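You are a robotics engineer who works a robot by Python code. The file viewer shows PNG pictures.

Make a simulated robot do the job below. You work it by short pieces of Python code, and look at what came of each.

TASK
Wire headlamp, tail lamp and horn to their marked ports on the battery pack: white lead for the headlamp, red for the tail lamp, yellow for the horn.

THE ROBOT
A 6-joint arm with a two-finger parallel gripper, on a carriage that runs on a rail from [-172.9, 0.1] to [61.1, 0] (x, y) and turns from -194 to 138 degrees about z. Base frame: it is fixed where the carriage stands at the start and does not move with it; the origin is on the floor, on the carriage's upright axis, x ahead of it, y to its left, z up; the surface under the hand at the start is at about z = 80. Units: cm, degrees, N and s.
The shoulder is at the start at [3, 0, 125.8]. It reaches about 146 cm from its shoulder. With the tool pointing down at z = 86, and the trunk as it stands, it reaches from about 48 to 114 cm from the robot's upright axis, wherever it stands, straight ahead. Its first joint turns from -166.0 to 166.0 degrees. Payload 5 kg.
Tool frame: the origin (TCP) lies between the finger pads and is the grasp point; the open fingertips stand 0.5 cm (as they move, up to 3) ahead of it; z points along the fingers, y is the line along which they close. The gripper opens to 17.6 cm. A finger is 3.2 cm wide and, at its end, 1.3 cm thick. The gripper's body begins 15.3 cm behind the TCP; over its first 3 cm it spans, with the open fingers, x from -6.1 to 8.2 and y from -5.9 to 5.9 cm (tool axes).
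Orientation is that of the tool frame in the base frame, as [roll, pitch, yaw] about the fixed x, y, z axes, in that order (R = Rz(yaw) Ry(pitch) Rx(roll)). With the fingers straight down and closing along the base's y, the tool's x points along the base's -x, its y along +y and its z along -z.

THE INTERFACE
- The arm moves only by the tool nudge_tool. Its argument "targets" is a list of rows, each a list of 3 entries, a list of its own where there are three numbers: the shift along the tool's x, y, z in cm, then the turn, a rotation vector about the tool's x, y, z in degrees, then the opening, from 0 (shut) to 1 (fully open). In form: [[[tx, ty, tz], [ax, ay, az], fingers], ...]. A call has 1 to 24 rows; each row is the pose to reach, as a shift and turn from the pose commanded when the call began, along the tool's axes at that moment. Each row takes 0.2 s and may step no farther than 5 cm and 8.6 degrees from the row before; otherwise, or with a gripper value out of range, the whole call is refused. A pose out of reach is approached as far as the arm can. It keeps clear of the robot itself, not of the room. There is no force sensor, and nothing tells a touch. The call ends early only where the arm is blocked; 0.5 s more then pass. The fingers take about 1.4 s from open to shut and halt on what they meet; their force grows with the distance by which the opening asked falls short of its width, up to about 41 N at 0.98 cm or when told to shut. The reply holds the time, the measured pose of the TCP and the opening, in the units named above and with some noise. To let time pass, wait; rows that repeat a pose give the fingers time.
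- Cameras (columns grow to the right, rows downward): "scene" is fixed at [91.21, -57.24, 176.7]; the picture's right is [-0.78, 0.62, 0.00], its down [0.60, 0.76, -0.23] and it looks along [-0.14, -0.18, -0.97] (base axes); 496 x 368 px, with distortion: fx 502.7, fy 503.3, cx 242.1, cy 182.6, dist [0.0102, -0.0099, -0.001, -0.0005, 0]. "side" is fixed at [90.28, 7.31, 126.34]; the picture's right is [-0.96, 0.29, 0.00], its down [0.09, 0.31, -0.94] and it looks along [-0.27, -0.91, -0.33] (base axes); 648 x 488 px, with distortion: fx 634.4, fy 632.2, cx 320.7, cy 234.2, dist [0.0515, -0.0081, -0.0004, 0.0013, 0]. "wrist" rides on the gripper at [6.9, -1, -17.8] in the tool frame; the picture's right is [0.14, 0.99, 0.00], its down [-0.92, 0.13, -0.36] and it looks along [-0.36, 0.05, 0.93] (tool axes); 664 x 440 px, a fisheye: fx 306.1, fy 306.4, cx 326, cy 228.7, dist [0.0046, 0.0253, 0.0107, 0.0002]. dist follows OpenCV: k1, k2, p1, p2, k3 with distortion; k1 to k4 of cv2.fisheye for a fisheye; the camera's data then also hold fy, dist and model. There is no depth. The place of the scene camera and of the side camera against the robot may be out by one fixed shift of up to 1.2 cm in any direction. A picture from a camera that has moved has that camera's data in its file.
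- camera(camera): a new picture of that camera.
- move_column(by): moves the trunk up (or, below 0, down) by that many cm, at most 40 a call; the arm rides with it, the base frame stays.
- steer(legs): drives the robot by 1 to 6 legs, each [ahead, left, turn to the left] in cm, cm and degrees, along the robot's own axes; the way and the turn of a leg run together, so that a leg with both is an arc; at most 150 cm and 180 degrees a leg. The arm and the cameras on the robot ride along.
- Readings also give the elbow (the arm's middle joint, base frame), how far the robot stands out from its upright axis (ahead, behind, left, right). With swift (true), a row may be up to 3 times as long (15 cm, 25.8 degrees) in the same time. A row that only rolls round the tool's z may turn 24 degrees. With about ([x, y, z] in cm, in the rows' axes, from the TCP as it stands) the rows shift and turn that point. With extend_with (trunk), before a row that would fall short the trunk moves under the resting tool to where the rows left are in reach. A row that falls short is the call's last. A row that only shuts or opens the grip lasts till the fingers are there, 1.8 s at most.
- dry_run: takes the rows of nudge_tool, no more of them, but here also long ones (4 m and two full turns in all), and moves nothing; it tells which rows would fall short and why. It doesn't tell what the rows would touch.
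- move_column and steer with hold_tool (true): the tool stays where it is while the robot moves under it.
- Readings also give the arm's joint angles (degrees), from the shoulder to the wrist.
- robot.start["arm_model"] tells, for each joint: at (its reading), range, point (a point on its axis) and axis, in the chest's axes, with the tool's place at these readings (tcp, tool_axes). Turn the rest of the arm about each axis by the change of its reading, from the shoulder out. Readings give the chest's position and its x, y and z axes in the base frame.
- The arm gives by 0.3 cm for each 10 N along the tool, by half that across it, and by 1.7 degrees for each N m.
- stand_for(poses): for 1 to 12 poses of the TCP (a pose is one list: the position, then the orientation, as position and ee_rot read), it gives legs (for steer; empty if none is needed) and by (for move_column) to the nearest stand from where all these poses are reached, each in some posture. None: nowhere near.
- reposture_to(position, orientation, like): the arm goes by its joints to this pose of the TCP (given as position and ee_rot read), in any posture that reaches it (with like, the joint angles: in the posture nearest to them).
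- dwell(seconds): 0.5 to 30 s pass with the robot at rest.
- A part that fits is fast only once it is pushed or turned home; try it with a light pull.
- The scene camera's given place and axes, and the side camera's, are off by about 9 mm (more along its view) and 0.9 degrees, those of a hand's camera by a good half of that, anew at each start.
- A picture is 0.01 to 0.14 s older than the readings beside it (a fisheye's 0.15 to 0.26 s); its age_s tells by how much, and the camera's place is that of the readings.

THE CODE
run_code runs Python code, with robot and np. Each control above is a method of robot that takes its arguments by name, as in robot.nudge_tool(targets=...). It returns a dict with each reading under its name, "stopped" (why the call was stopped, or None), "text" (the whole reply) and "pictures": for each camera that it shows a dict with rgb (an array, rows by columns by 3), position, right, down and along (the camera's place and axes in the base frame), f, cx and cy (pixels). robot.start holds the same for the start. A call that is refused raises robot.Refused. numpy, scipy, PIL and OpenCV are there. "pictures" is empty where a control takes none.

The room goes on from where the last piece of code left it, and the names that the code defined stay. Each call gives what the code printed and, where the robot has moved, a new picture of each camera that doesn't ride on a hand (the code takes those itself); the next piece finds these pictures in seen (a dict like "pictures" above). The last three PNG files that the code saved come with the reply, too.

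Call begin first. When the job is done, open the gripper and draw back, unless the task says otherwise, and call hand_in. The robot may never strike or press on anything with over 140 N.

Request:
begin()

```text
The code runs in /workdir/runs/start0.
t: 0.0
position: [71.4, -48.67, 111.9]
ee_rot: [-180.0, 0.0, -180.0]
finger_gap: 17.6
joint angles: [35.4, 40.3, 0.0, 90.5, 0.0, 49.2, -35.4]
elbow: [39.97, -26.29, 172.38]
trunk travel left (down, up): [-22.5, 12.5]
robot x, y, heading: [0.14, 0.0, -0.1]
stands out: [84.1, 195.9, 34.3, 60.7]
chest position: [0.06, 0.05, 125.79]
chest axes: [[1.0, 0.0, 0.0], [0.0, 1.0, 0.0], [0.0, 0.0, 1.0]]
at 0 s; pictures: scene, side
```

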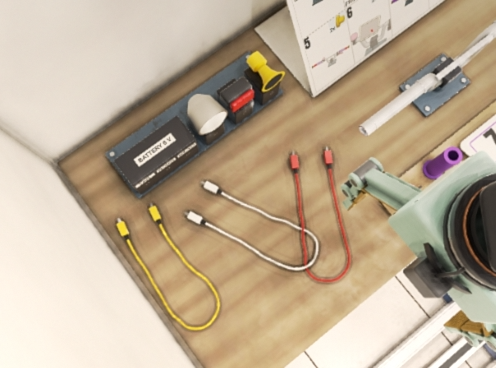

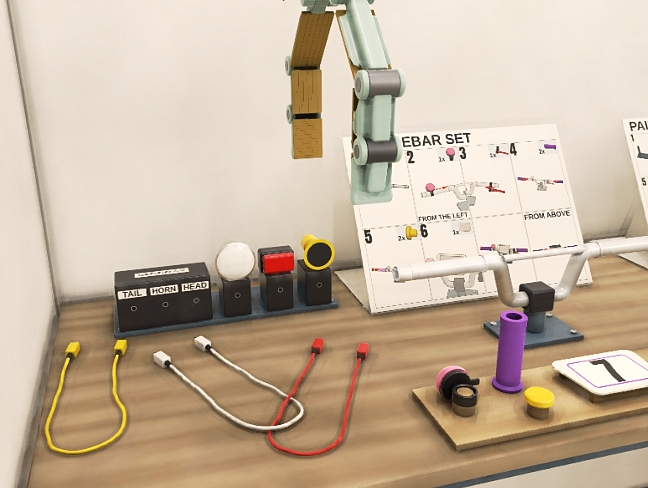

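```python
from PIL import Image
import cv2, json
def show(d,dep=0):
    for k,v in d.items():
        if isinstance(v,dict):
            print(' '*dep,k); show(v,dep+2)
        elif isinstance(v,np.ndarray) and v.size>50: print(' '*dep,k,v.shape)
        else: print(' '*dep,k,v)
show(robot.start)
r=robot.camera(camera='wrist')
show(r)
def save(p,name,s=1,box=None):
    im=Image.fromarray(p['rgb'])
    if box: im=im.crop(box)
    im=im.resize((int(im.width*s),int(im.height*s)),Image.LANCZOS); im.save(name)
save(r['pictures']['wrist'],'w.png',1.5)
save(robot.start['pictures']['side'],'s.png',3,(0,200,420,488))
save(robot.start['pictures']['scene'],'c.png',3,(50,30,400,368))
```

```text
stopped None
 text t: 0.0
position: [71.4, -48.67, 111.9]
ee_rot: [-180.0, 0.0, -180.0]
finger_gap: 17.6
joint angles: [35.4, 40.3, 0.0, 90.5, 0.0, 49.2, -35.4]
elbow: [39.97, -26.29, 172.38]
trunk travel left (down, up): [-22.5, 12.5]
robot x, y, heading: [0.14, 0.0, -0.1]
stands out: [84.1, 195.9, 34.3, 60.7]
chest position: [0.06, 0.05, 125.79]
chest axes: [[1.0, 0.0, 0.0], [0.0, 1.0, 0.0], [0.0, 0.0, 1.0]]
 t 0.0
 position [71.4, -48.67, 111.9]
 ee_rot [-180.0, 0.0, -180.0]
 finger_gap 17.6
 joint angles [35.4, 40.3, 0.0, 90.5, 0.0, 49.2, -35.4]
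 elbow [39.97, -26.29, 172.38]
 trunk travel left (down, up) [-22.5, 12.5]
 robot x, y, heading [0.14, 0.0, -0.1]
 stands out [84.1, 195.9, 34.3, 60.7]
 chest position [0.06, 0.05, 125.79]
 chest axes [[1.0, 0.0, 0.0], [0.0, 1.0, 0.0], [0.0, 0.0, 1.0]]
 pictures
   scene
     position [ 91.21 -57.24 176.7 ]
     right [-0.7849  0.6197  0.    ]
     down [ 0.6032  0.7641 -0.2286]
     along [-0.1417 -0.1794 -0.9735]
     f 502.7
     cx 242.1
     cy 182.6
     fy 503.3
     dist [ 0.0102 -0.0099 -0.001  -0.0005  0.    ]
     model radial
     age_s 0.116
     rgb (368, 496, 3)
   wrist
     position [ 64.74 -49.71 129.7 ]
     right [-0.138   0.9904 -0.001 ]
     down [0.9228 0.1289 0.3632]
     along [ 0.3598  0.0492 -0.9317]
     f 306.1
     cx 326.0
     cy 228.7
     fy 306.4
     dist [0.0046 0.0253 0.0107 0.0002]
     model fisheye
     age_s 0.237
     rgb (440, 664, 3)
   side
     position [ 90.28   7.31 126.34]
     right [-0.9579  0.2872  0.    ]
     down [ 0.0941  0.314  -0.9447]
     along [-0.2713 -0.905  -0.3278]
     f 634.4
     cx 320.7
     cy 234.2
     fy 632.2
     dist [ 0.0515 -0.0081 -0.0004  0.0013  0.    ]
     model radial
     age_s 0.095
     rgb (488, 648, 3)
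 arm_model
   at [35.43, 40.31, 0.0, 90.5, -0.01, 49.19, -35.43]
   range [[-164.0, 164.0], [-84.0, 118.0], [0.0, 0.0], [2.0, 147.0], [-164.0, 164.0], [-115.0, 115.0], [-172.0, 172.0]]
   point [[3.0, 0.0, -17.8], [3.0, 0.0, 0.0], [13.27, -7.31, 14.86], [40.04, -26.35, 46.62], [51.72, -34.66, 40.19], [71.45, -48.69, 19.29], [71.45, -48.69, 12.29]]
   axis [[0.0, 0.0, -1.0], [0.5797, 0.8148, 0.0], [0.0, 0.0, 0.0], [0.5797, 0.8148, 0.0], [0.6167, -0.4387, -0.6536], [0.5796, 0.8149, -0.0001], [0.0, -0.0001, -1.0]]
   slides [False, False, False, False, False, False, False]
   tcp [71.45, -48.7, -14.01]
   tool_axes [[-1.0, 0.0, 0.0], [0.0, 1.0, -0.0001], [0.0, -0.0001, -1.0]]
 stopped None
 text taken
 taken 
 pictures
   wrist
     position [ 64.74 -49.71 129.7 ]
     right [-0.138   0.9904 -0.001 ]
     down [0.9228 0.1289 0.3632]
     along [ 0.3598  0.0492 -0.9317]
     f 306.1
     cx 326.0
     cy 228.7
     fy 306.4
     dist [0.0046 0.0253 0.0107 0.0002]
     model fisheye
     age_s 0.237
     rgb (440, 664, 3)
at 0 s; pictures: w.png, s.png, c.png
```

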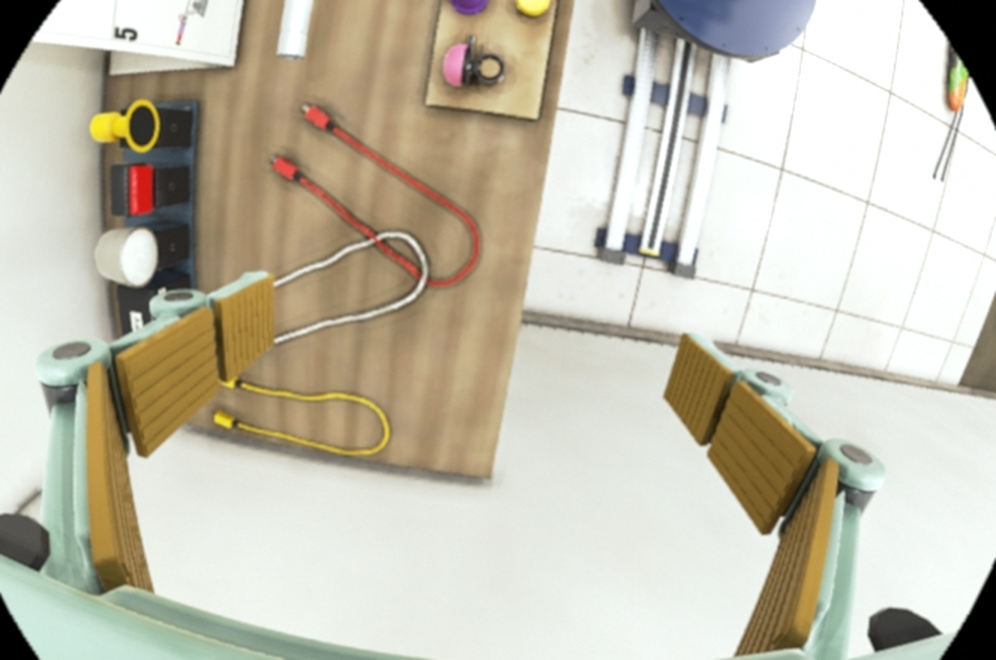

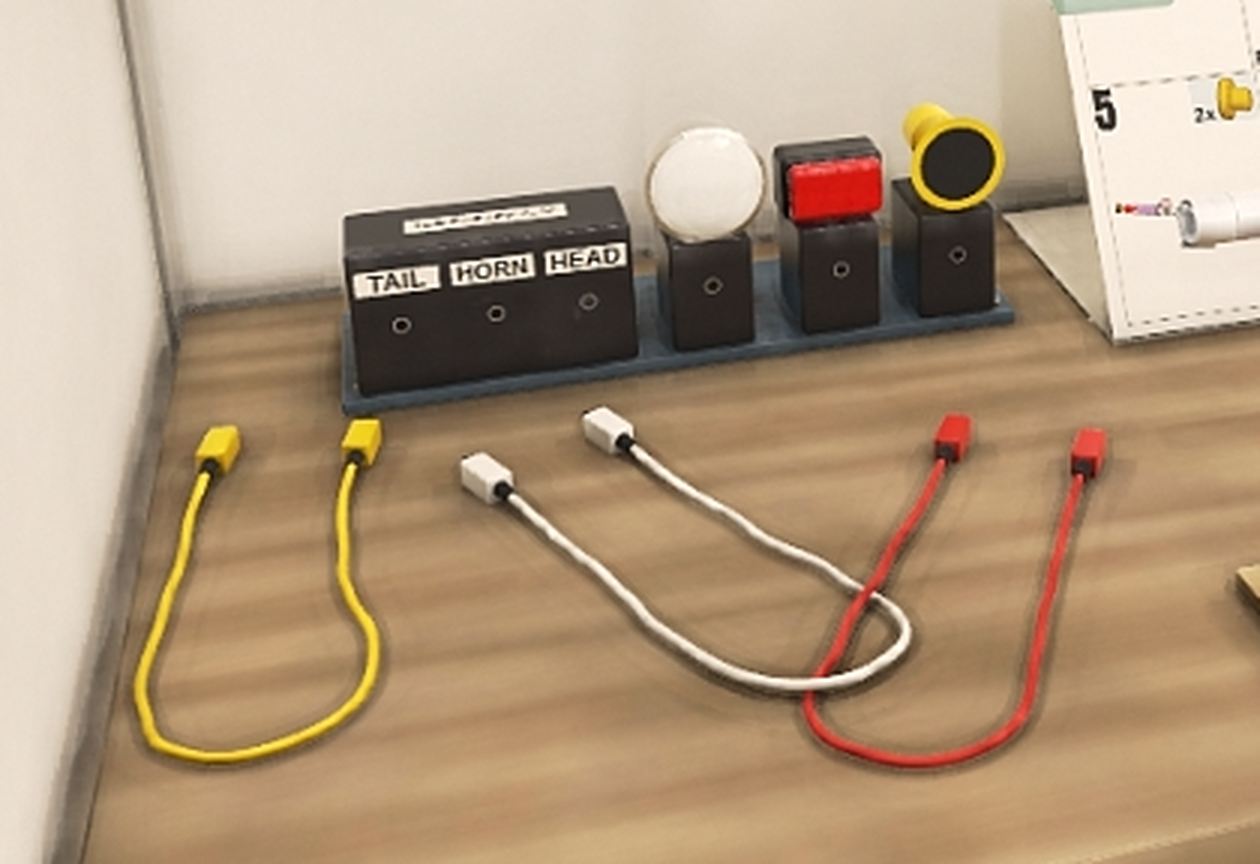

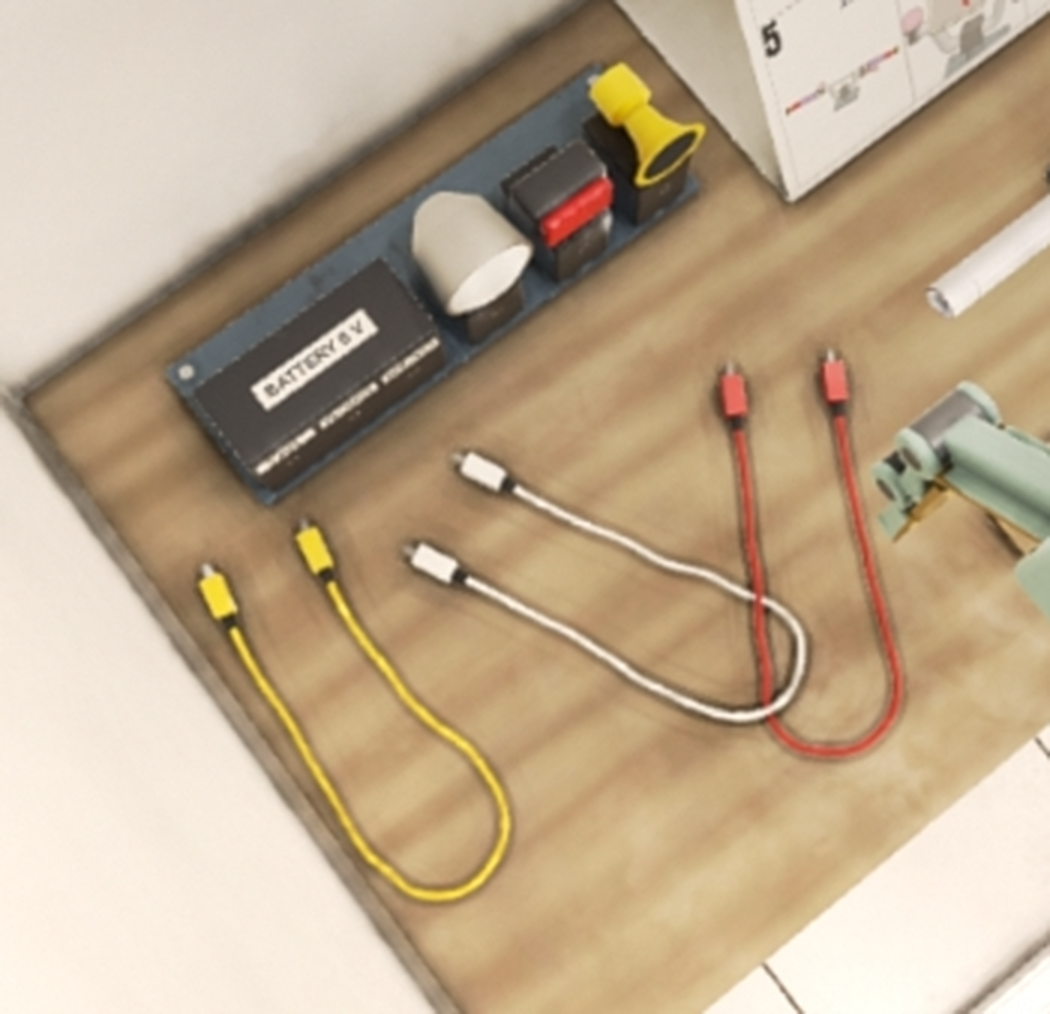

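```python
from scipy.spatial.transform import Rotation as Rot
def Rc(p): return np.array([p['right'],p['down'],p['along']],float).T
def Kof(p): return np.array([[p['f'],0,p['cx']],[0,p['fy'],p['cy']],[0,0,1.]])
def raycam(p,uv):
    uv=np.array(uv,float).reshape(-1,1,2)
    if p['model']=='fisheye': x=cv2.fisheye.undistortPoints(uv,Kof(p),np.array(p['dist'],float))
    else: x=cv2.undistortPoints(uv,Kof(p),np.array(p['dist'],float))
    x=x.reshape(-1,2); d=np.c_[x,np.ones(len(x))]; return d/np.linalg.norm(d,axis=1)[:,None]
def ray(p,uv): return np.array(p['position'],float),(Rc(p)@raycam(p,uv)[0])
def onz(p,uv,z):
    o,d=ray(p,uv); return o+d*(z-o[2])/d[2]
def projcam(p,Xc):
    Xc=np.array(Xc,float).reshape(-1,3)
    if p['model']=='fisheye':
        r=np.hypot(Xc[:,0],Xc[:,1]); th=np.arctan2(r,Xc[:,2]); k=p['dist']
        td=th*(1+k[0]*th**2+k[1]*th**4+k[2]*th**6+k[3]*th**8); s=td/np.maximum(r,1e-9)
        return np.c_[p['cx']+p['f']*Xc[:,0]*s,p['cy']+p['fy']*Xc[:,1]*s]
    return cv2.projectPoints(Xc.reshape(-1,1,3),np.zeros(3),np.zeros(3),Kof(p),np.array(p['dist'],float))[0].reshape(-1,2)
def proj(p,X):
    return projcam(p,(np.array(X,float).reshape(-1,3)-np.array(p['position']))@Rc(p))
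def tri(obs):
    A=np.zeros((3,3));b=np.zeros(3);rs=[]
    for p,uv in obs:
        o,d=ray(p,uv);M=np.eye(3)-np.outer(d,d);A+=M;b+=M@o;rs.append((o,M))
    X=np.linalg.solve(A,b);return X,[round(float(np.linalg.norm(M@(X-o))),2) for o,M in rs]
np.set_printoptions(precision=2,suppress=True,linewidth=150)
S0=robot.start['pictures']['side'];C0=robot.start['pictures']['scene'];W0=r['pictures']['wrist']
s=lambda x,y:(x/3-.33,200+y/3-.33); c=lambda x,y:(50+x/3-.33,30+y/3-.33); w=lambda x,y:(x/1.5-.17,y/1.5-.17)
for n,a,b in [('y1',(219,448),(218,595)),('y2',(362,440),(313,548)),('w1',(486,476),(435,561)),('w2',(608,428),(483,471)),('r1',(952,436),(733,394)),('r2',(1088,450),(833,380)),('platecorner',(346,408),(270,500)),('platecorner2',(1013,315),(700,185)),('batt label',(485,217),(315,359))]:
    print(n,*tri([(S0,s(*a)),(C0,c(*b))]))
for n,a,b in [('horn',(957,255),(174,128)),('tail',(841,269),(173,187)),('head',(712,286),(171,247)),('r1',(952,436),(285,168)),('r2',(1088,450),(318,118)),('y1',(219,448),(226,420))]:
    print(n,*tri([(S0,s(*a)),(W0,w(*b))]))
for uv in [(25,400),(455,1014),(705,1014),(1050,725),(600,5)]: print(onz(C0,c(*uv),80))
```

```text
y1 [101.08 -82.39  79.79] [0.17, 0.17]
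y2 [ 94.46 -81.07  79.84] [0.17, 0.17]
w1 [ 88.82 -75.44  80.01] [0.23, 0.23]
w2 [ 82.76 -78.24  80.12] [0.24, 0.24]
r1 [ 66.71 -72.09  80.41] [0.33, 0.33]
r2 [ 60.9  -68.72  80.53] [0.31, 0.31]
platecorner [ 95.05 -85.49  79.46] [0.4, 0.4]
platecorner2 [ 59.13 -85.03  80.07] [0.54, 0.54]
batt label [ 87.38 -88.51  87.94] [0.34, 0.34]
horn [ 62.17 -86.26  83.33] [0.42, 0.42]
tail [ 68.91 -86.13  83.38] [0.36, 0.36]
head [ 76.04 -86.86  82.99] [0.25, 0.25]
r1 [ 66.51 -72.93  79.75] [0.29, 0.29]
r2 [ 60.72 -69.27  80.05] [0.27, 0.27]
y1 [101.25 -82.98  79.39] [0.12, 0.12]
[ 103.42 -100.9    80.  ]
[104.34 -52.55  80.  ]
[ 92.45 -43.15  80.  ]
[ 64.38 -42.98  80.  ]
[ 55.46 -99.91  80.  ]
at 0 s; pictures: none, as the robot has not moved
```

```python
def Rof(e): return Rot.from_euler('xyz',e,degrees=True).as_matrix()
class St: pass
st=St(); st.p=np.array(robot.start['position'],float); st.R=Rof(robot.start['ee_rot']); st.g=1.0; st.last=robot.start
def Rt(tilt=0,yaw=0,lean=0):
    # tilt: fingers point to -y by this much; yaw: about base z ; lean about the plug axis (base y before yaw)
    R0=np.array([[0,1,0],[1,0,0],[0,0,-1.]]).T
    return Rot.from_euler('z',yaw,degrees=True).as_matrix()@Rot.from_euler('y',lean,degrees=True).as_matrix()@Rot.from_euler('x',-tilt,degrees=True).as_matrix()@R0
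def rowsto(p,R,g,step,astep):
    dp=st.R.T@(np.array(p,float)-st.p); rv=Rot.from_matrix(st.R.T@R).as_rotvec(degrees=True)
    n=max(1,int(np.ceil(max(np.linalg.norm(dp)/step,np.linalg.norm(rv)/astep)-1e-9)))
    return dp,rv,n
def go(p=None,R=None,g=None,step=3.0,astep=6.0,quiet=False):
    p=st.p.copy() if p is None else np.array(p,float); R=st.R.copy() if R is None else R; g=st.g if g is None else g
    while True:
        dp,rv,n=rowsto(p,R,g,step,astep); m=min(n,24)
        rows=[[(dp*(i+1)/n).tolist(),(rv*(i+1)/n).tolist(),float(g)] for i in range(m)]
        r=robot.nudge_tool(targets=rows); st.last=r
        st.p=st.p+st.R@(dp*m/n); st.R=st.R@Rot.from_rotvec(rv*m/n,degrees=True).as_matrix(); st.g=g
        if r['stopped']:
            print('STOPPED',r['text']); st.p=np.array(r['position'],float); st.R=Rof(r['ee_rot']); raise RuntimeError('stopped')
        if m==n: break
    if not quiet: rep()
    return r
def rep():
    r=st.last; e=np.array(r['position'])-st.p; er=Rot.from_matrix(Rof(r['ee_rot'])@st.R.T).as_rotvec(degrees=True)
    print('t',r['t'],'cmd',st.p,'err',e,'rot',er,'gap',r['finger_gap'],'q',r['joint angles'])
print(Rt(25))
print(robot.stand_for(poses=[[101,-81,81]+Rot.from_matrix(Rt(25)).as_euler('xyz',degrees=True).tolist(),[62,-83,83]+Rot.from_matrix(Rt(25)).as_euler('xyz',degrees=True).tolist(),[61,-68,81]+Rot.from_matrix(Rt(25,-35)).as_euler('xyz',degrees=True).tolist()]))
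r=go([76,-62,112],Rt(0),g=0.3)
print(r['text'])
```

```text
[[ 0.    1.    0.  ]
 [ 0.91  0.   -0.42]
 [-0.42  0.   -0.91]]
{'stopped': None, 'text': 'legs: [[37.58, -0.03, 0.0]]\nby: 0.0', 'legs': [[37.58, -0.03, 0.0]], 'by': 0.0, 'pictures': {}}
t 3.6 cmd [ 76. -62. 112.] err [ 0.11 -0.05 -0.12] rot [ 0.1 -0.1 -0.3] gap 5.23 q [40.4, 50.0, 0.0, 69.2, 0.1, 60.8, 49.8]
t: 3.6
position: [76.11, -62.05, 111.88]
ee_rot: [179.9, -0.1, 89.7]
finger_gap: 5.23
joint angles: [40.4, 50.0, 0.0, 69.2, 0.1, 60.8, 49.8]
elbow: [43.18, -34.06, 164.29]
joints allow a turn about the tool's z of: [120.0, -220.0]
trunk travel left (down, up): [-22.5, 12.5]
robot x, y, heading: [0.14, 0.0, -0.1]
stands out: [84.1, 195.9, 34.3, 68.9]
chest position: [0.04, 0.06, 125.79]
chest axes: [[1.0, 0.0001, 0.0002], [-0.0001, 1.0, -0.0001], [-0.0002, 0.0001, 1.0]]
at 4 s; pictures: scene, side
```

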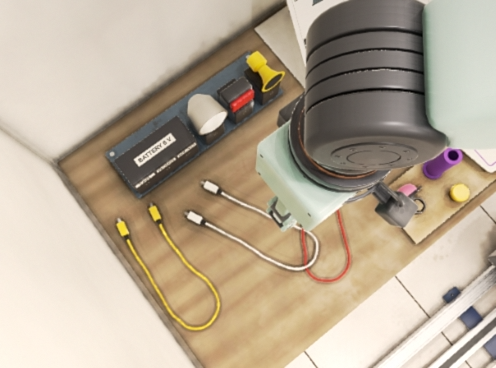

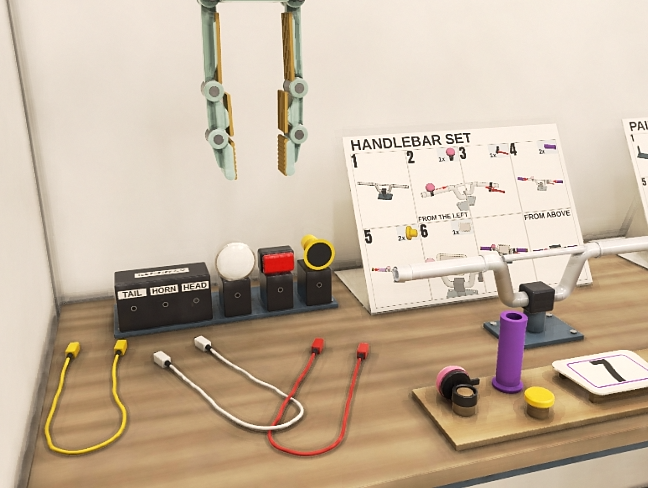

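```python
r=robot.steer(legs=[[44,0,0]],hold_tool=True); print(r['text']); st.last=r; rep()
def wr():
    p=robot.camera(camera='wrist')['pictures']['wrist']; p['tp']=st.p.copy(); p['tR']=st.R.copy(); p['mp']=np.array(st.last['position']); p['mR']=Rof(st.last['ee_rot']); return p
W=wr(); save(W,'w.png',1.5); print(W['position'],W['along'])
```

```text
t: 12.8
position: [75.77, -62.0, 111.81]
ee_rot: [179.8, 0.0, 89.9]
finger_gap: 5.23
joint angles: [65.0, 30.0, 0.0, 112.7, 0.2, 37.2, 25.0]
elbow: [61.98, -32.68, 179.97]
trunk travel left (down, up): [-22.5, 12.5]
robot x, y, heading: [43.74, -0.21, -0.0]
stands out: [40.4, 239.6, 34.3, 69.1]
chest position: [43.54, 0.07, 125.76]
chest axes: [[1.0, 0.0, 0.0001], [0.0, 1.0, 0.0], [-0.0001, 0.0, 1.0]]
t 12.8 cmd [ 76. -62. 112.] err [-0.23  0.   -0.19] rot [-0.  -0.2 -0.1] gap 5.23 q [65.0, 30.0, 0.0, 112.7, 0.2, 37.2, 25.0]
[ 74.83 -55.14 129.77] [ 0.05 -0.36 -0.93]
at 13 s; pictures: scene, side, w.png
```

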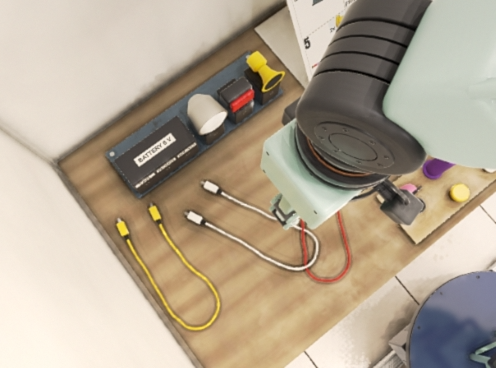

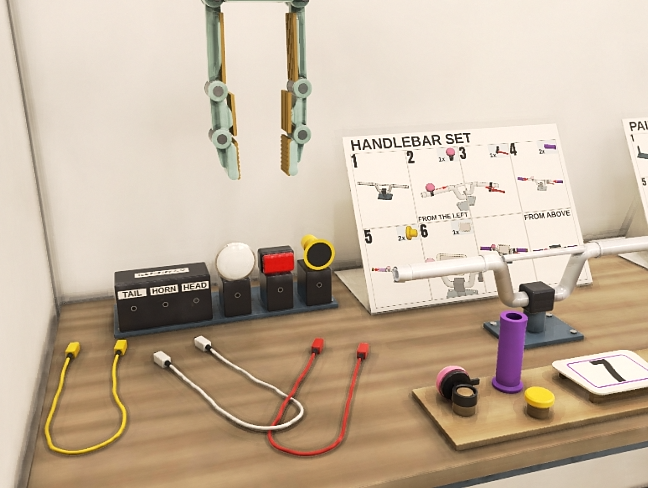

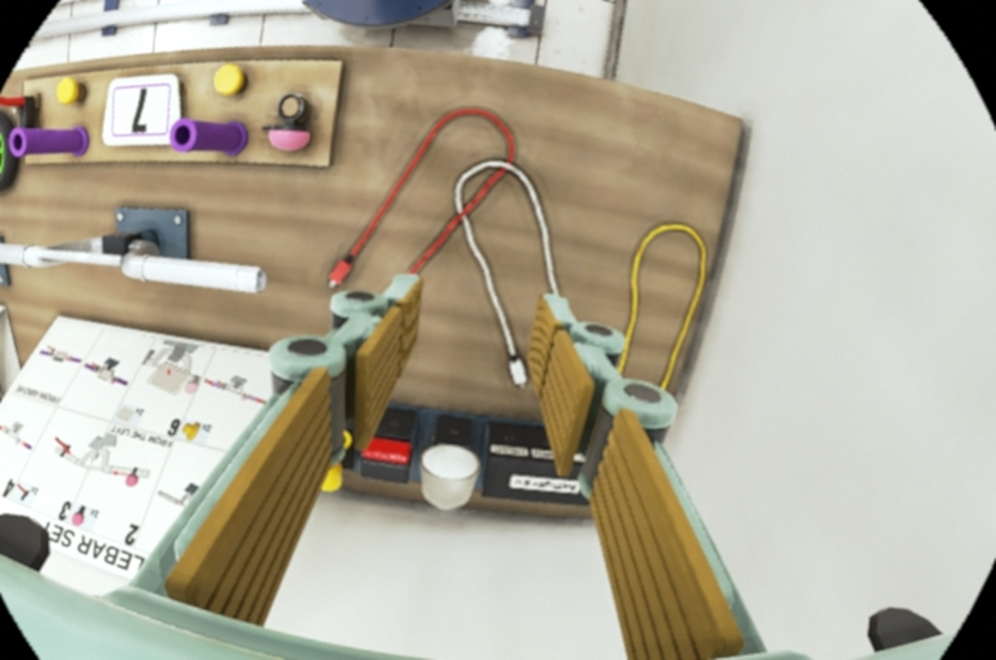

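```python
from scipy.optimize import least_squares
AM=robot.start['arm_model']
def fk(q):
    R=np.eye(3);t=np.zeros(3)
    for i in range(7):
        if i==2: continue
        Ri=Rot.from_rotvec(np.array(AM['axis'][i])*np.radians(q[i]-AM['at'][i])).as_matrix(); pt=np.array(AM['point'][i])
        t=t+R@(pt-Ri@pt); R=R@Ri
    return R@np.array(AM['tcp'])+t, R@np.array(AM['tool_axes']).T
def ik(p,R,chest,q0=[65,40,0,90,0,45,25]):
    def f(q):
        a,b=fk(q); return np.r_[a+chest-p,30*Rot.from_matrix(b@R.T).as_rotvec(),q[2]]
    s_=least_squares(f,q0); return s_.x.round(0),round(s_.cost,3)
for ch in [(43.5,0,125.8),(43.5,0,106),(34,0,106)]:
    print(ch)
    for p,R in [((62,-82,85),Rt(20)),((76,-82,85),Rt(20)),((92,-82,85),Rt(20)),((100,-81,82),Rt(20)),((61,-67,82),Rt(20,-35)),((88,-74,82),Rt(20,30)),((70,-70,90),Rt(20))]:
        print(p,*ik(np.array(p),R,np.array(ch)))
for n,a,b in [('horn bell',(957,163),(670,154)),('headlamp',(707,185),(495,278)),('tail face',(837,190),(580,215))]:
    print(n,*tri([(S0,s(*a)),(C0,c(*b))]))
print(proj(seen['side'],[[76,-62,112],[76,-62,109]]))
```

```text
(43.5, 0, 125.8)
(62, -82, 85) [ 78.  54.  -0. 110.  48.  -6. -36.] 0.0
(76, -82, 85) [ 67.  55.   0. 104. -78.   8.  99.] 0.0
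(92, -82, 85) [ 57.  59.   0.  93. -44.  15.  75.] 0.0
(100, -81, 82) [ 52.  63.  -0.  86. -40.  19.  74.] 0.0
(61, -67, 82) [ 70.  54.   0. 124.  60. -19.  -5.] 0.0
(88, -74, 82) [ 61.  57.   0. 108.  -3.  -5.   2.] 0.0
(70, -70, 90) [ 68.  47.  -0. 123.  40. -11. -19.] 0.0
(43.5, 0, 106)
(62, -82, 85) [ 78.  38.  -0. 110. -20.  13.  31.] 0.0
(76, -82, 85) [ 67.  41.   0. 104. -25.  18.  45.] 0.0
(92, -82, 85) [ 57.  45.  -0.  93. -24.  27.  53.] 0.0
(100, -81, 82) [ 52.  50.  -0.  87. -25.  29.  58.] 0.0
(61, -67, 82) [ 70.  36.   0. 125. -66.  18. 118.] 0.0
(88, -74, 82) [ 61.  41.   0. 109.   2.  10.  -2.] 0.0
(70, -70, 90) [ 68.  30.  -0. 121. -35.  13.  55.] 0.0
(34, 0, 106)
(62, -82, 85) [ 71.  40.   0. 106. -24.  16.  42.] 0.0
(76, -82, 85) [ 61.  43.   0.  98. -25.  23.  51.] 0.0
(92, -82, 85) [ 52.  49.   0.  84. -23.  33.  56.] 0.0
(100, -81, 82) [ 48.  54.   0.  77. -23.  36.  59.] 0.0
(61, -67, 82) [ 62.  37.   0. 120. -54.  22. 114.] 0.0
(88, -74, 82) [ 55.  44.  -0. 102.  -7.  14.  12.] 0.0
(70, -70, 90) [ 61.  32.   0. 116. -34.  18.  60.] 0.0
horn bell [ 62.45 -85.04  89.6 ] [0.49, 0.49]
headlamp [ 76.   -85.27  89.73] [0.51, 0.51]
tail face [ 69.03 -85.68  88.5 ] [0.45, 0.45]
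[[265.25 149.33]
 [266.02 175.33]]
at 13 s; pictures: none, as the robot has not moved
```

```python
r=robot.steer(legs=[[-12,0,0]],hold_tool=True); st.last=r; rep()
r=robot.move_column(by=-20,hold_tool=True); print(r['text']); st.last=r; rep()
r=go([78,-72,98],Rt(18),g=0.6)
W=wr(); save(W,'w.png',2); print(W['position'],W['along'])
```

```text
t 15.8 cmd [ 76. -62. 112.] err [-0.3  -0.01 -0.29] rot [-0.  -0.1 -0.1] gap 5.23 q [56.5, 33.7, 0.0, 104.8, 0.1, 41.5, 33.5]
t: 19.4
position: [75.83, -61.98, 111.79]
ee_rot: [179.8, 0.0, 89.9]
finger_gap: 5.23
joint angles: [56.5, 24.1, 0.0, 93.9, 0.1, 61.9, 33.5]
elbow: [51.35, -25.6, 163.11]
trunk travel left (down, up): [-2.5, 32.5]
robot x, y, heading: [31.57, -0.2, 0.1]
stands out: [52.4, 227.6, 34.3, 68.8]
chest position: [31.63, -0.09, 105.92]
chest axes: [[1.0, 0.0001, 0.0], [-0.0001, 1.0, -0.0001], [0.0, 0.0001, 1.0]]
t 19.4 cmd [ 76. -62. 112.] err [-0.17  0.02 -0.21] rot [-0.  -0.2 -0.1] gap 5.23 q [56.5, 24.1, 0.0, 93.9, 0.1, 61.9, 33.5]
t 21.1 cmd [ 78. -72.  98.] err [-0.11  0.02 -0.16] rot [ 0.5   0.09 -0.43] gap 10.51 q [55.1, 32.0, 0.0, 101.3, -18.1, 33.6, 49.1]
[ 77.03 -60.02 112.82] [ 0.05 -0.62 -0.78]
at 21 s; pictures: scene, side, w.png
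```

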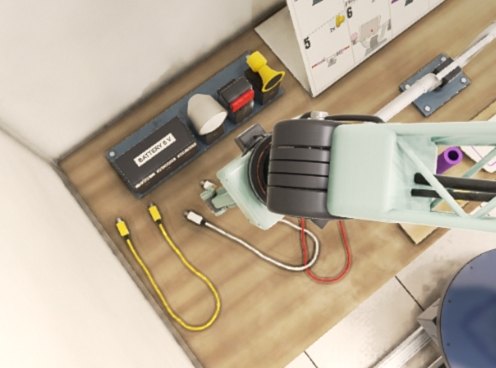

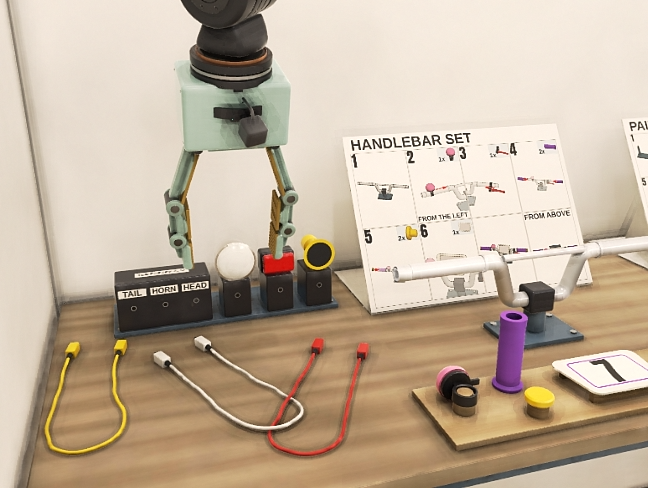

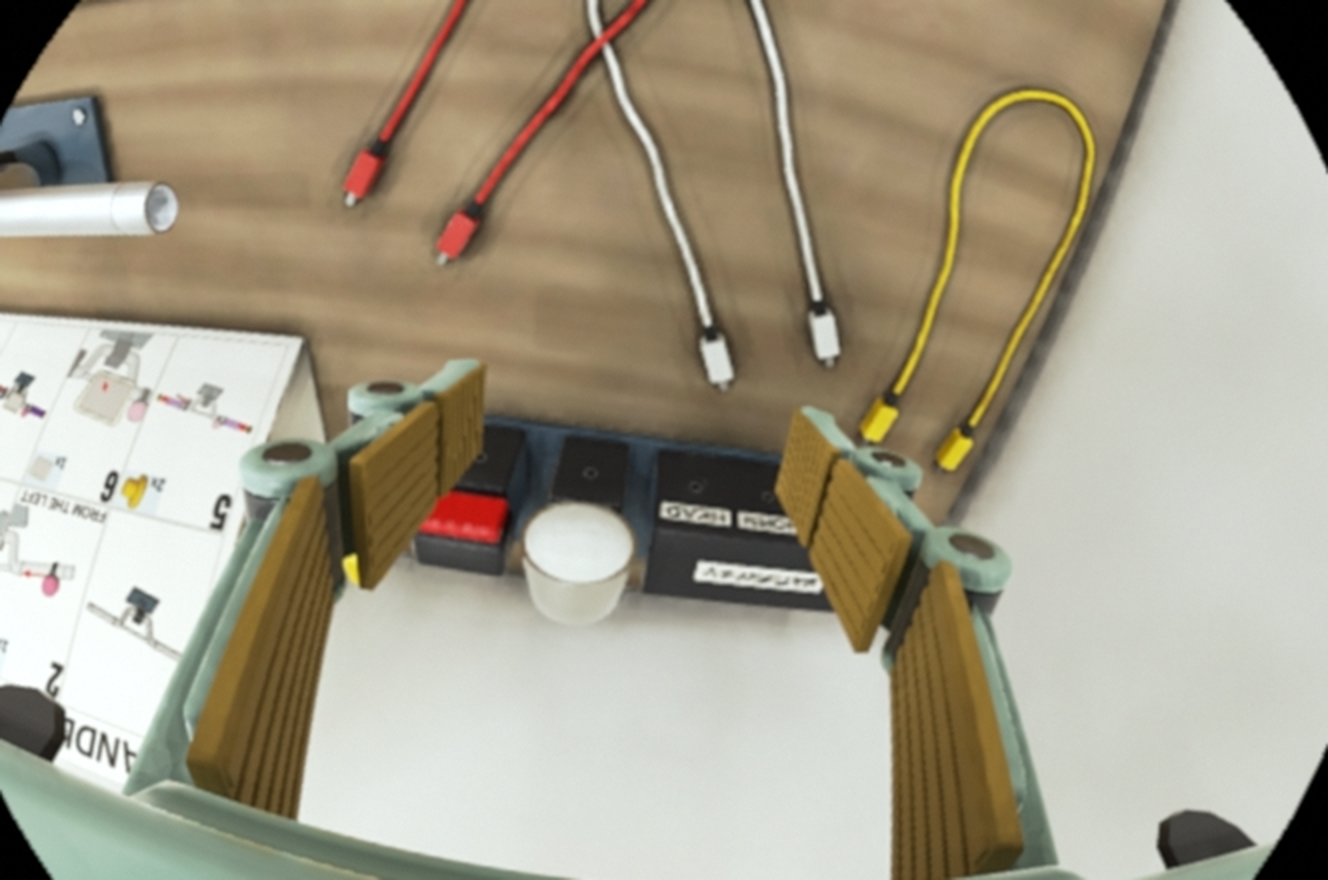

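```python
def wr(d=0.5):
    if d: st.last=robot.dwell(seconds=d)
    p=robot.camera(camera='wrist')['pictures']['wrist']; p['tp']=st.p.copy(); p['tR']=st.R.copy(); p['mp']=np.array(st.last['position']); p['mR']=Rof(st.last['ee_rot']); return p
V=[]
for p,R in [([78,-72,93],Rt(18)),([78,-66,92],Rt(0)),([74,-72,92],Rt(10,-35)),([84,-72,92],Rt(10,35)),([80,-70,94],Rt(0,80)),([84,-76,90],Rt(18)),([72,-76,90],Rt(18)),([78,-72,96],Rt(0,-70)),([78,-70,100],Rt(0,0,15))]:
    go(p,R,g=1.0); V.append(wr())
def grid(ims,name,cols=3,s=1):
    h,w=ims[0].shape[:2]; rows=(len(ims)+cols-1)//cols
    G=np.zeros((h*rows,w*cols,3),np.uint8)
    for i,m in enumerate(ims): G[i//cols*h:i//cols*h+h,i%cols*w:i%cols*w+w]=m
    im=Image.fromarray(G); im.resize((int(im.width*s),int(im.height*s)),Image.LANCZOS).save(name)
grid([v['rgb'] for v in V],'g.png')
for v in V: print(v['tR'].T@(np.array(v['position'])-v['tp']), v['mR'].T@(np.array(v['position'])-v['mp']), Rot.from_matrix(v['mR'].T@Rc(v)).as_rotvec(degrees=True))
```

```text
t 22.0 cmd [ 78. -72.  93.] err [-0.32 -0.08 -0.25] rot [-0.   -0.19 -0.34] gap 17.62 q [55.1, 34.7, 0.0, 103.9, -21.9, 28.1, 53.4]
t 23.8 cmd [ 78. -66.  92.] err [-0.08 -0.01 -0.22] rot [-0.1  0.  -0.2] gap 17.62 q [56.8, 36.7, 0.0, 98.5, -0.1, 44.7, 33.4]
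t 26.1 cmd [ 74. -72.  92.] err [-0.23 -0.06 -0.09] rot [-0.03 -0.22 -0.27] gap 17.62 q [57.9, 37.4, 0.0, 97.6, -13.5, 41.9, 77.2]
t 29.4 cmd [ 84. -72.  92.] err [-0.16 -0.03 -0.14] rot [-0.09  0.3   0.05] gap 17.62 q [55.6, 38.8, 0.0, 94.5, -0.2, 36.9, -0.6]
t 31.9 cmd [ 80. -70.  94.] err [-0.23  0.12 -0.2 ] rot [-0.15 -0.28 -0.  ] gap 17.62 q [57.3, 38.6, 0.0, 91.2, 0.1, 50.0, -47.3]
t 35.6 cmd [ 84. -76.  90.] err [-0.3  -0.01 -0.21] rot [ 0.  -0.  -0.1] gap 17.62 q [53.3, 40.9, 0.0, 94.8, -20.7, 31.5, 53.3]
t 37.3 cmd [ 72. -76.  90.] err [-0.26 -0.01 -0.1 ] rot [-0.1  -0.57 -0.11] gap 17.62 q [60.8, 36.5, 0.0, 104.9, -20.9, 23.9, 47.4]
t 40.6 cmd [ 78. -72.  96.] err [-0.15  0.03 -0.14] rot [ 0.06  0.13 -0.4 ] gap 17.62 q [59.0, 38.2, 0.0, 89.0, -0.2, 52.8, 101.5]
t 44.0 cmd [ 78. -70. 100.] err [-0.18 -0.05 -0.17] rot [ 0.2 -0.2 -0. ] gap 17.62 q [53.7, 39.4, 0.0, 82.6, -12.7, 67.5, 42.2]
[  6.85  -1.1  -17.66] [  6.86  -0.77 -17.9 ] [-17.52 -15.23  81.01]
[  6.77  -1.04 -17.59] [  6.76  -0.98 -17.82] [-17.45 -15.18  81.05]
[  6.81  -1.07 -17.65] [  6.98  -0.87 -17.77] [-17.54 -15.31  81.  ]
[  6.74  -0.97 -17.64] [  6.65  -0.89 -17.78] [-17.41 -14.95  81.03]
[  7.04  -0.96 -17.7 ] [  6.76  -1.04 -17.89] [-17.4  -15.34  81.  ]
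[  6.91  -1.3  -17.75] [  6.95  -1.01 -17.92] [-17.49 -15.35  81.02]
[  6.82  -1.1  -17.84] [  6.79  -0.91 -17.94] [-17.45 -15.1   80.88]
[  6.9   -0.92 -17.73] [  7.04  -0.92 -17.87] [-17.5  -15.32  81.04]
[  6.81  -1.12 -17.67] [  6.94  -0.94 -17.89] [-17.53 -15.18  81.  ]
at 45 s; pictures: scene, side, g.png
```

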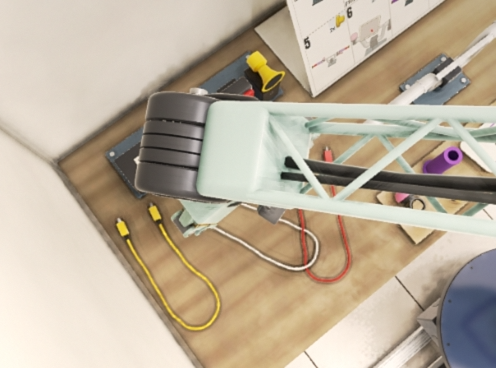

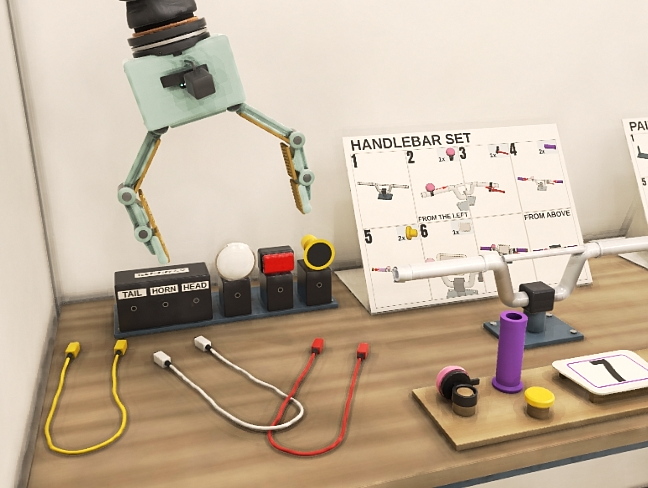

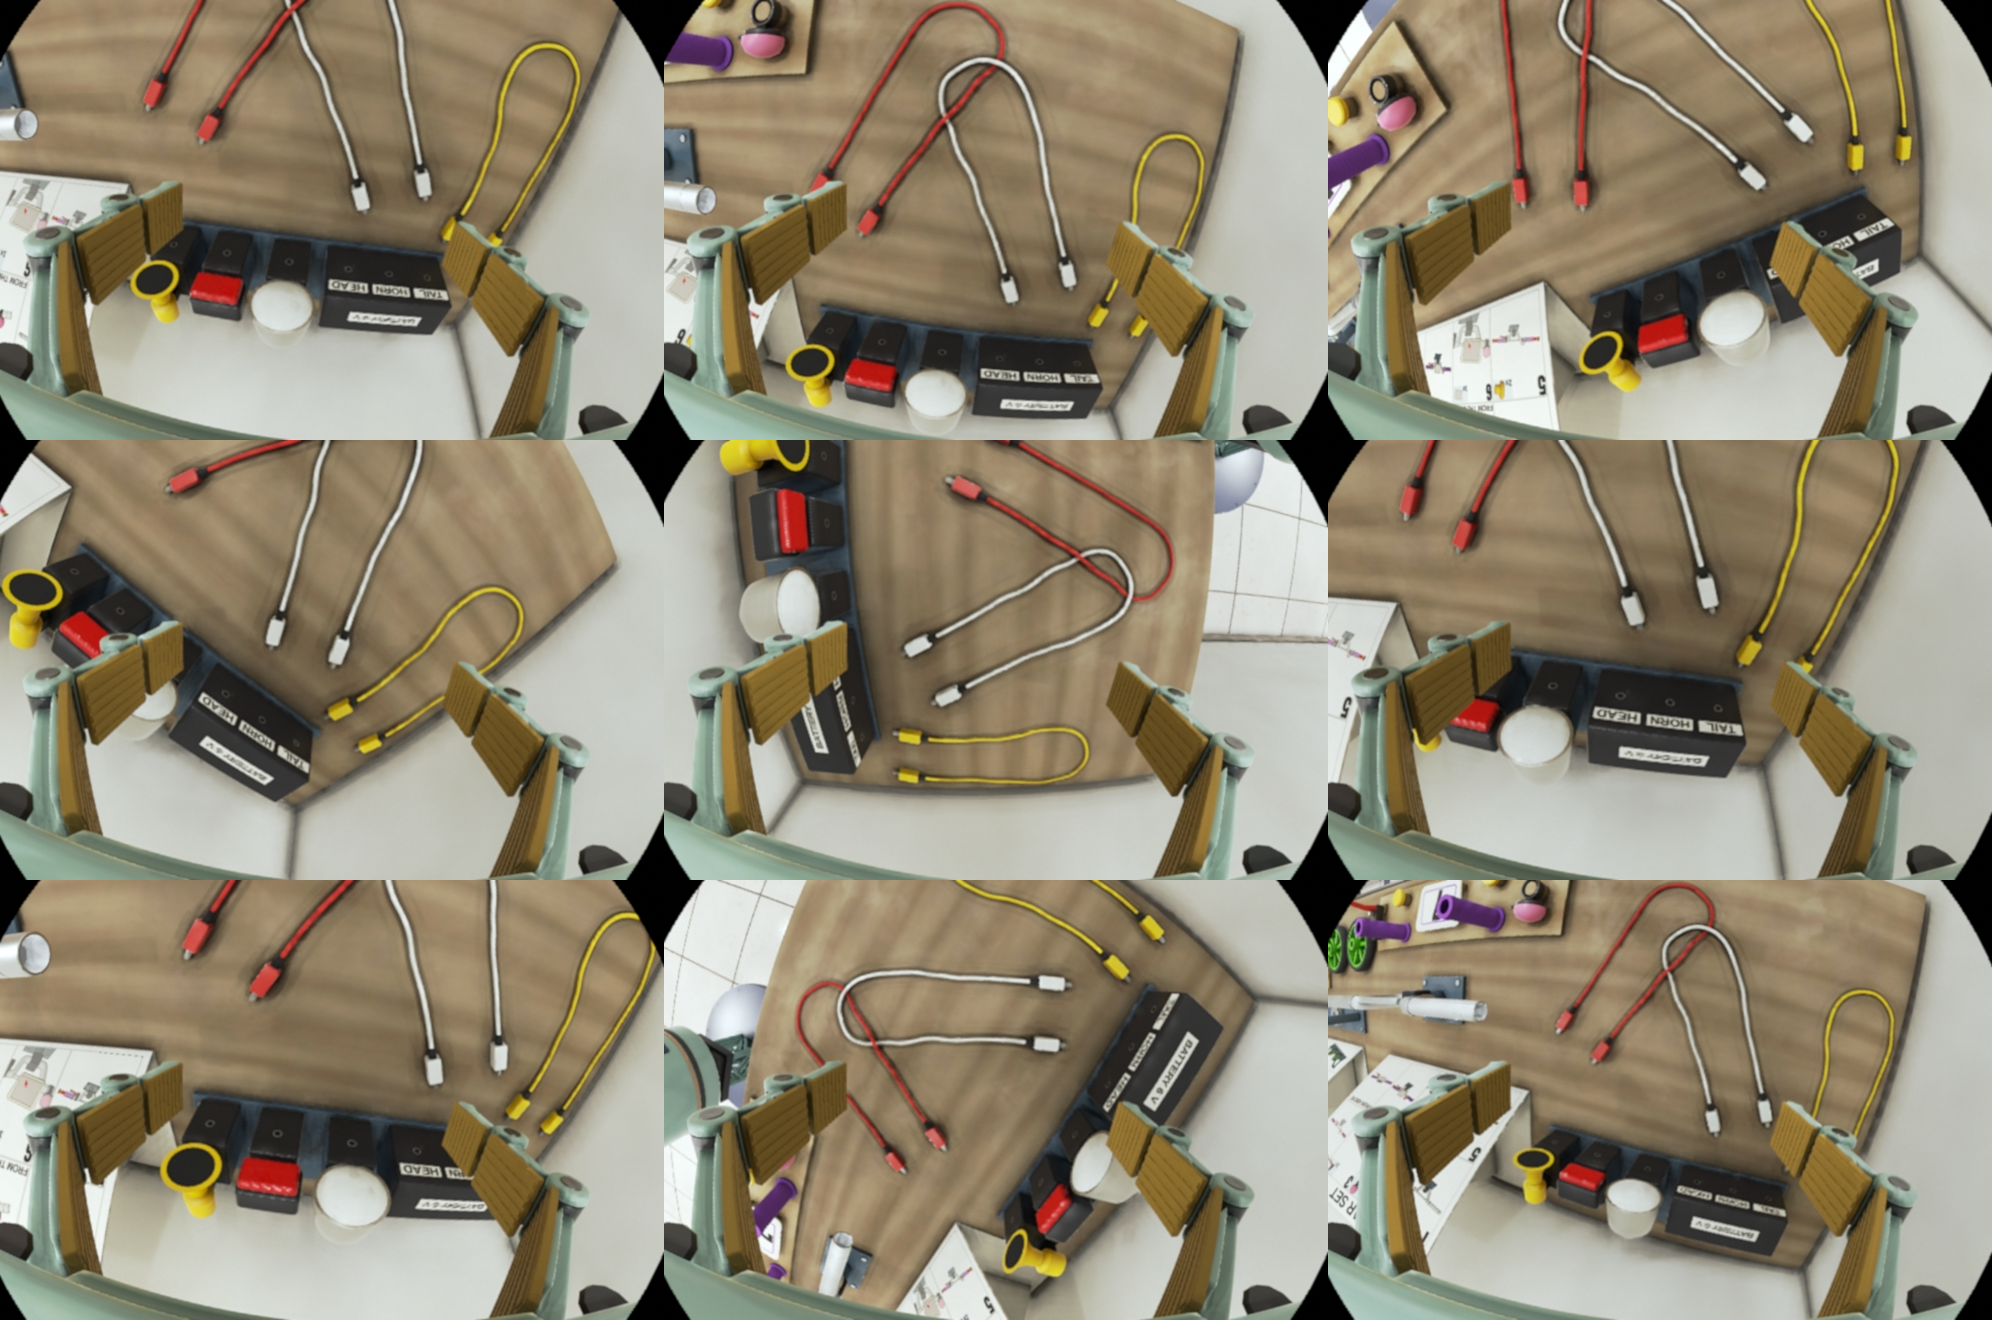

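```python
from scipy import ndimage as ndi
def cmask(rgb,col):
    a=rgb.astype(float); R_,G_,B_=a[...,0],a[...,1],a[...,2]
    if col=='r': return (R_-G_>70)&(R_-B_>70)
    if col=='y': return (G_-B_>85)&(R_>130)&(G_>0.76*R_)
    if col=='w': return (B_>150)&(G_>150)
def blob(p,uv,col,rad=22):
    u0,v0=int(uv[0]),int(uv[1])
    if u0<rad or v0<rad or u0>=664-rad or v0>=440-rad: return None
    sub=cv2.resize(p['rgb'][v0-rad:v0+rad,u0-rad:u0+rad],None,fx=4,fy=4,interpolation=cv2.INTER_CUBIC)
    m=ndi.binary_opening(cmask(sub,col),iterations=6); l,n=ndi.label(m)
    if n==0: return None
    cs=np.array(ndi.center_of_mass(m,l,range(1,n+1)))[:,::-1]; i=np.argmin(np.linalg.norm(cs-rad*4,axis=1))
    return (cs[i]+.5)/4-.5+[u0-rad,v0-rad]
man={ # manual pixel seeds per view (grid coords)
'r2':{0:(155,92),2:(1520,191),5:(1412,499),6:(197,937),7:(894,1159),8:(1564,1020)},
'r1':{0:(209,126),1:(869,220),2:(1582,191),3:(184,481),4:(965,489),5:(1464,534),6:(265,980),7:(934,1136),8:(1601,1049)},
'w2':{0:(361,195),1:(1009,289),2:(1752,177),3:(275,630),4:(919,645),5:(1633,609),6:(433,1069),7:(1047,1045),8:(1712,1118)},
'w1':{0:(423,183),1:(1067,274),2:(1799,127),3:(339,651),4:(947,695),5:(1707,592),6:(499,1058),7:(1052,984),8:(1765,1110)},
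'y2':{1:(1098,315),2:(1855,156),3:(341,709),4:(909,736),5:(1749,649),6:(517,1105),7:(1116,967)},
'y1':{2:(1903,147),3:(370,743),4:(908,775),6:(551,1121),7:(1153,927)}}
OBS=[]
for n,d in man.items():
    for i,uv in d.items():
        uv=np.array(uv)-[i%3*664,i//3*440]; b=blob(V[i],uv,n[0])
        OBS.append((n,i,b)); 
        if np.linalg.norm(b-uv)>2.5: print(n,i,b-uv)
def corr(p,x):
    q=dict(p); R=Rc(p); q['position']=np.array(p['position'])+R@x[:3]; R2=R@Rot.from_rotvec(x[3:6],degrees=True).as_matrix()
    q['right'],q['down'],q['along']=R2.T; return q
def BA(OBS,V,pp=True):
    names=sorted(set(o[0] for o in OBS))
    X0=np.array([tri([(V[i],uv) for n,i,uv in OBS if n==m])[0] for m in names])
    def f(z):
        cs=[corr(v,z[:6]) for v in V]; X=z[6:].reshape(-1,3)
        return np.r_[np.concatenate([proj(cs[i],X[names.index(n)])[0]-uv for n,i,uv in OBS]),z[:6]*0.5]
    z0=np.r_[np.zeros(6),X0.ravel()]; print('rms0',np.sqrt(np.mean(f(z0)**2)))
    s_=least_squares(f,z0,loss='soft_l1',f_scale=0.7); print('rms',np.sqrt(np.mean(s_.fun**2)),s_.x[:6])
    cov=np.linalg.inv(s_.jac.T@s_.jac)*np.mean(s_.fun**2); print('sd',np.sqrt(np.diag(cov))[:9])
    P={n:s_.x[6+3*k:9+3*k] for k,n in enumerate(names)}
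    for n in P: print(n,P[n])
    return s_.x[:6],P,s_.fun[:-6].reshape(-1,2)
MX,P,res=BA(OBS,V)
for i in range(9): print(i,np.mean([res[k] for k,o in enumerate(OBS) if o[1]==i],axis=0))
```

```text
r2 5 [-3.25  0.48]
w2 0 [-0.25  2.91]
w2 8 [0.48 2.91]
y2 6 [0.82 2.81]
rms0 2.6880268825092624
rms 0.3772208023424427 [ 0.73  0.09  0.38 -0.26  0.01 -0.6 ]
sd [0.06 0.09 0.06 0.12 0.11 0.08 0.04 0.03 0.13]
r1 [ 66.65 -71.3   81.3 ]
r2 [ 60.88 -68.01  81.22]
w1 [ 88.26 -74.29  81.3 ]
w2 [ 82.34 -77.12  81.27]
y1 [100.21 -80.94  80.98]
y2 [ 93.69 -79.55  81.14]
0 [-0.17  0.27]
1 [ 0.2  -0.27]
2 [-0.04  0.14]
3 [-0.47 -0.02]
4 [-0.09 -0.15]
5 [0.68 0.09]
6 [ 0.31 -0.38]
7 [-0.14  0.18]
8 [-0.25  0.02]
at 45 s; pictures: none, as the robot has not moved
```

```python
def samp(p,X):
    sh=X.shape[:-1]; uv=proj(p,X.reshape(-1,3)).reshape(*sh,2).astype(np.float32)
    return cv2.remap(p['rgb'],uv[...,0],uv[...,1],cv2.INTER_CUBIC)
def plane(p,o,ex,ey,w,h,ppc):
    a=(np.arange(int(w*ppc))+.5)/ppc-w/2; b=(np.arange(int(h*ppc))+.5)/ppc-h/2
    X=np.array(o,float)+a[None,:,None]*np.array(ex,float)+b[:,None,None]*np.array(ey,float); return samp(p,X)
VC=[corr(v,MX) for v in V]
seed={'Dhead':{0:(290,261),1:(942,352),2:(1721,274),4:(832,595),5:(1553,686),6:(351,1142),7:(1078,1137),8:(1648,1167)},
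'Dtail':{0:(227,252),1:(882,341),2:(1659,296),3:(120,610),4:(826,522),6:(277,1133),8:(1603,1156)},
'Dhorn':{0:(174,244),1:(830,330),2:(1610,314),3:(74,571),6:(210,1123),8:(1561,1145)},
'Bhead':{0:(349,269),1:(999,358),3:(225,693),5:(1620,695),6:(417,1145)},
'Bhorn':{0:(391,274),1:(1040,361),3:(262,719),5:(1674,703)},
'Btail':{0:(425,278),3:(292,741),5:(1718,708),2:(1861,216)}}
PP={}
for n,d in seed.items():
    X,e=tri([(VC[i],np.array(uv)-[i%3*664,i//3*440]) for i,uv in d.items()]); PP[n]=X; print(n,X,e)
ims=[np.clip(plane(v,[77,-85,84.5],[-1,0,0],[0,0,-1],40,7,40).astype(float)*2.2,0,255).astype(np.uint8) for v in [VC[0],VC[3],VC[5],VC[6]]]
grid(ims,'g.png',1)
```

```text
Dhead [ 75.84 -84.39  84.38] [0.12, 0.09, 0.13, 0.03, 0.17, 0.02, 0.35, 0.33]
Dtail [ 68.88 -84.57  84.05] [0.14, 0.13, 0.1, 0.13, 0.22, 0.19, 0.65]
Dhorn [ 62.   -85.16  83.58] [0.22, 0.18, 0.06, 0.32, 0.15, 0.73]
Bhead [ 82.25 -83.89  84.72] [0.16, 0.11, 0.07, 0.13, 0.37]
Bhorn [ 87.29 -84.72  84.01] [0.14, 0.07, 0.17, 0.09]
Btail [ 91.75 -84.9   83.82] [0.13, 0.21, 0.04, 0.23]
at 45 s; pictures: g.png
```

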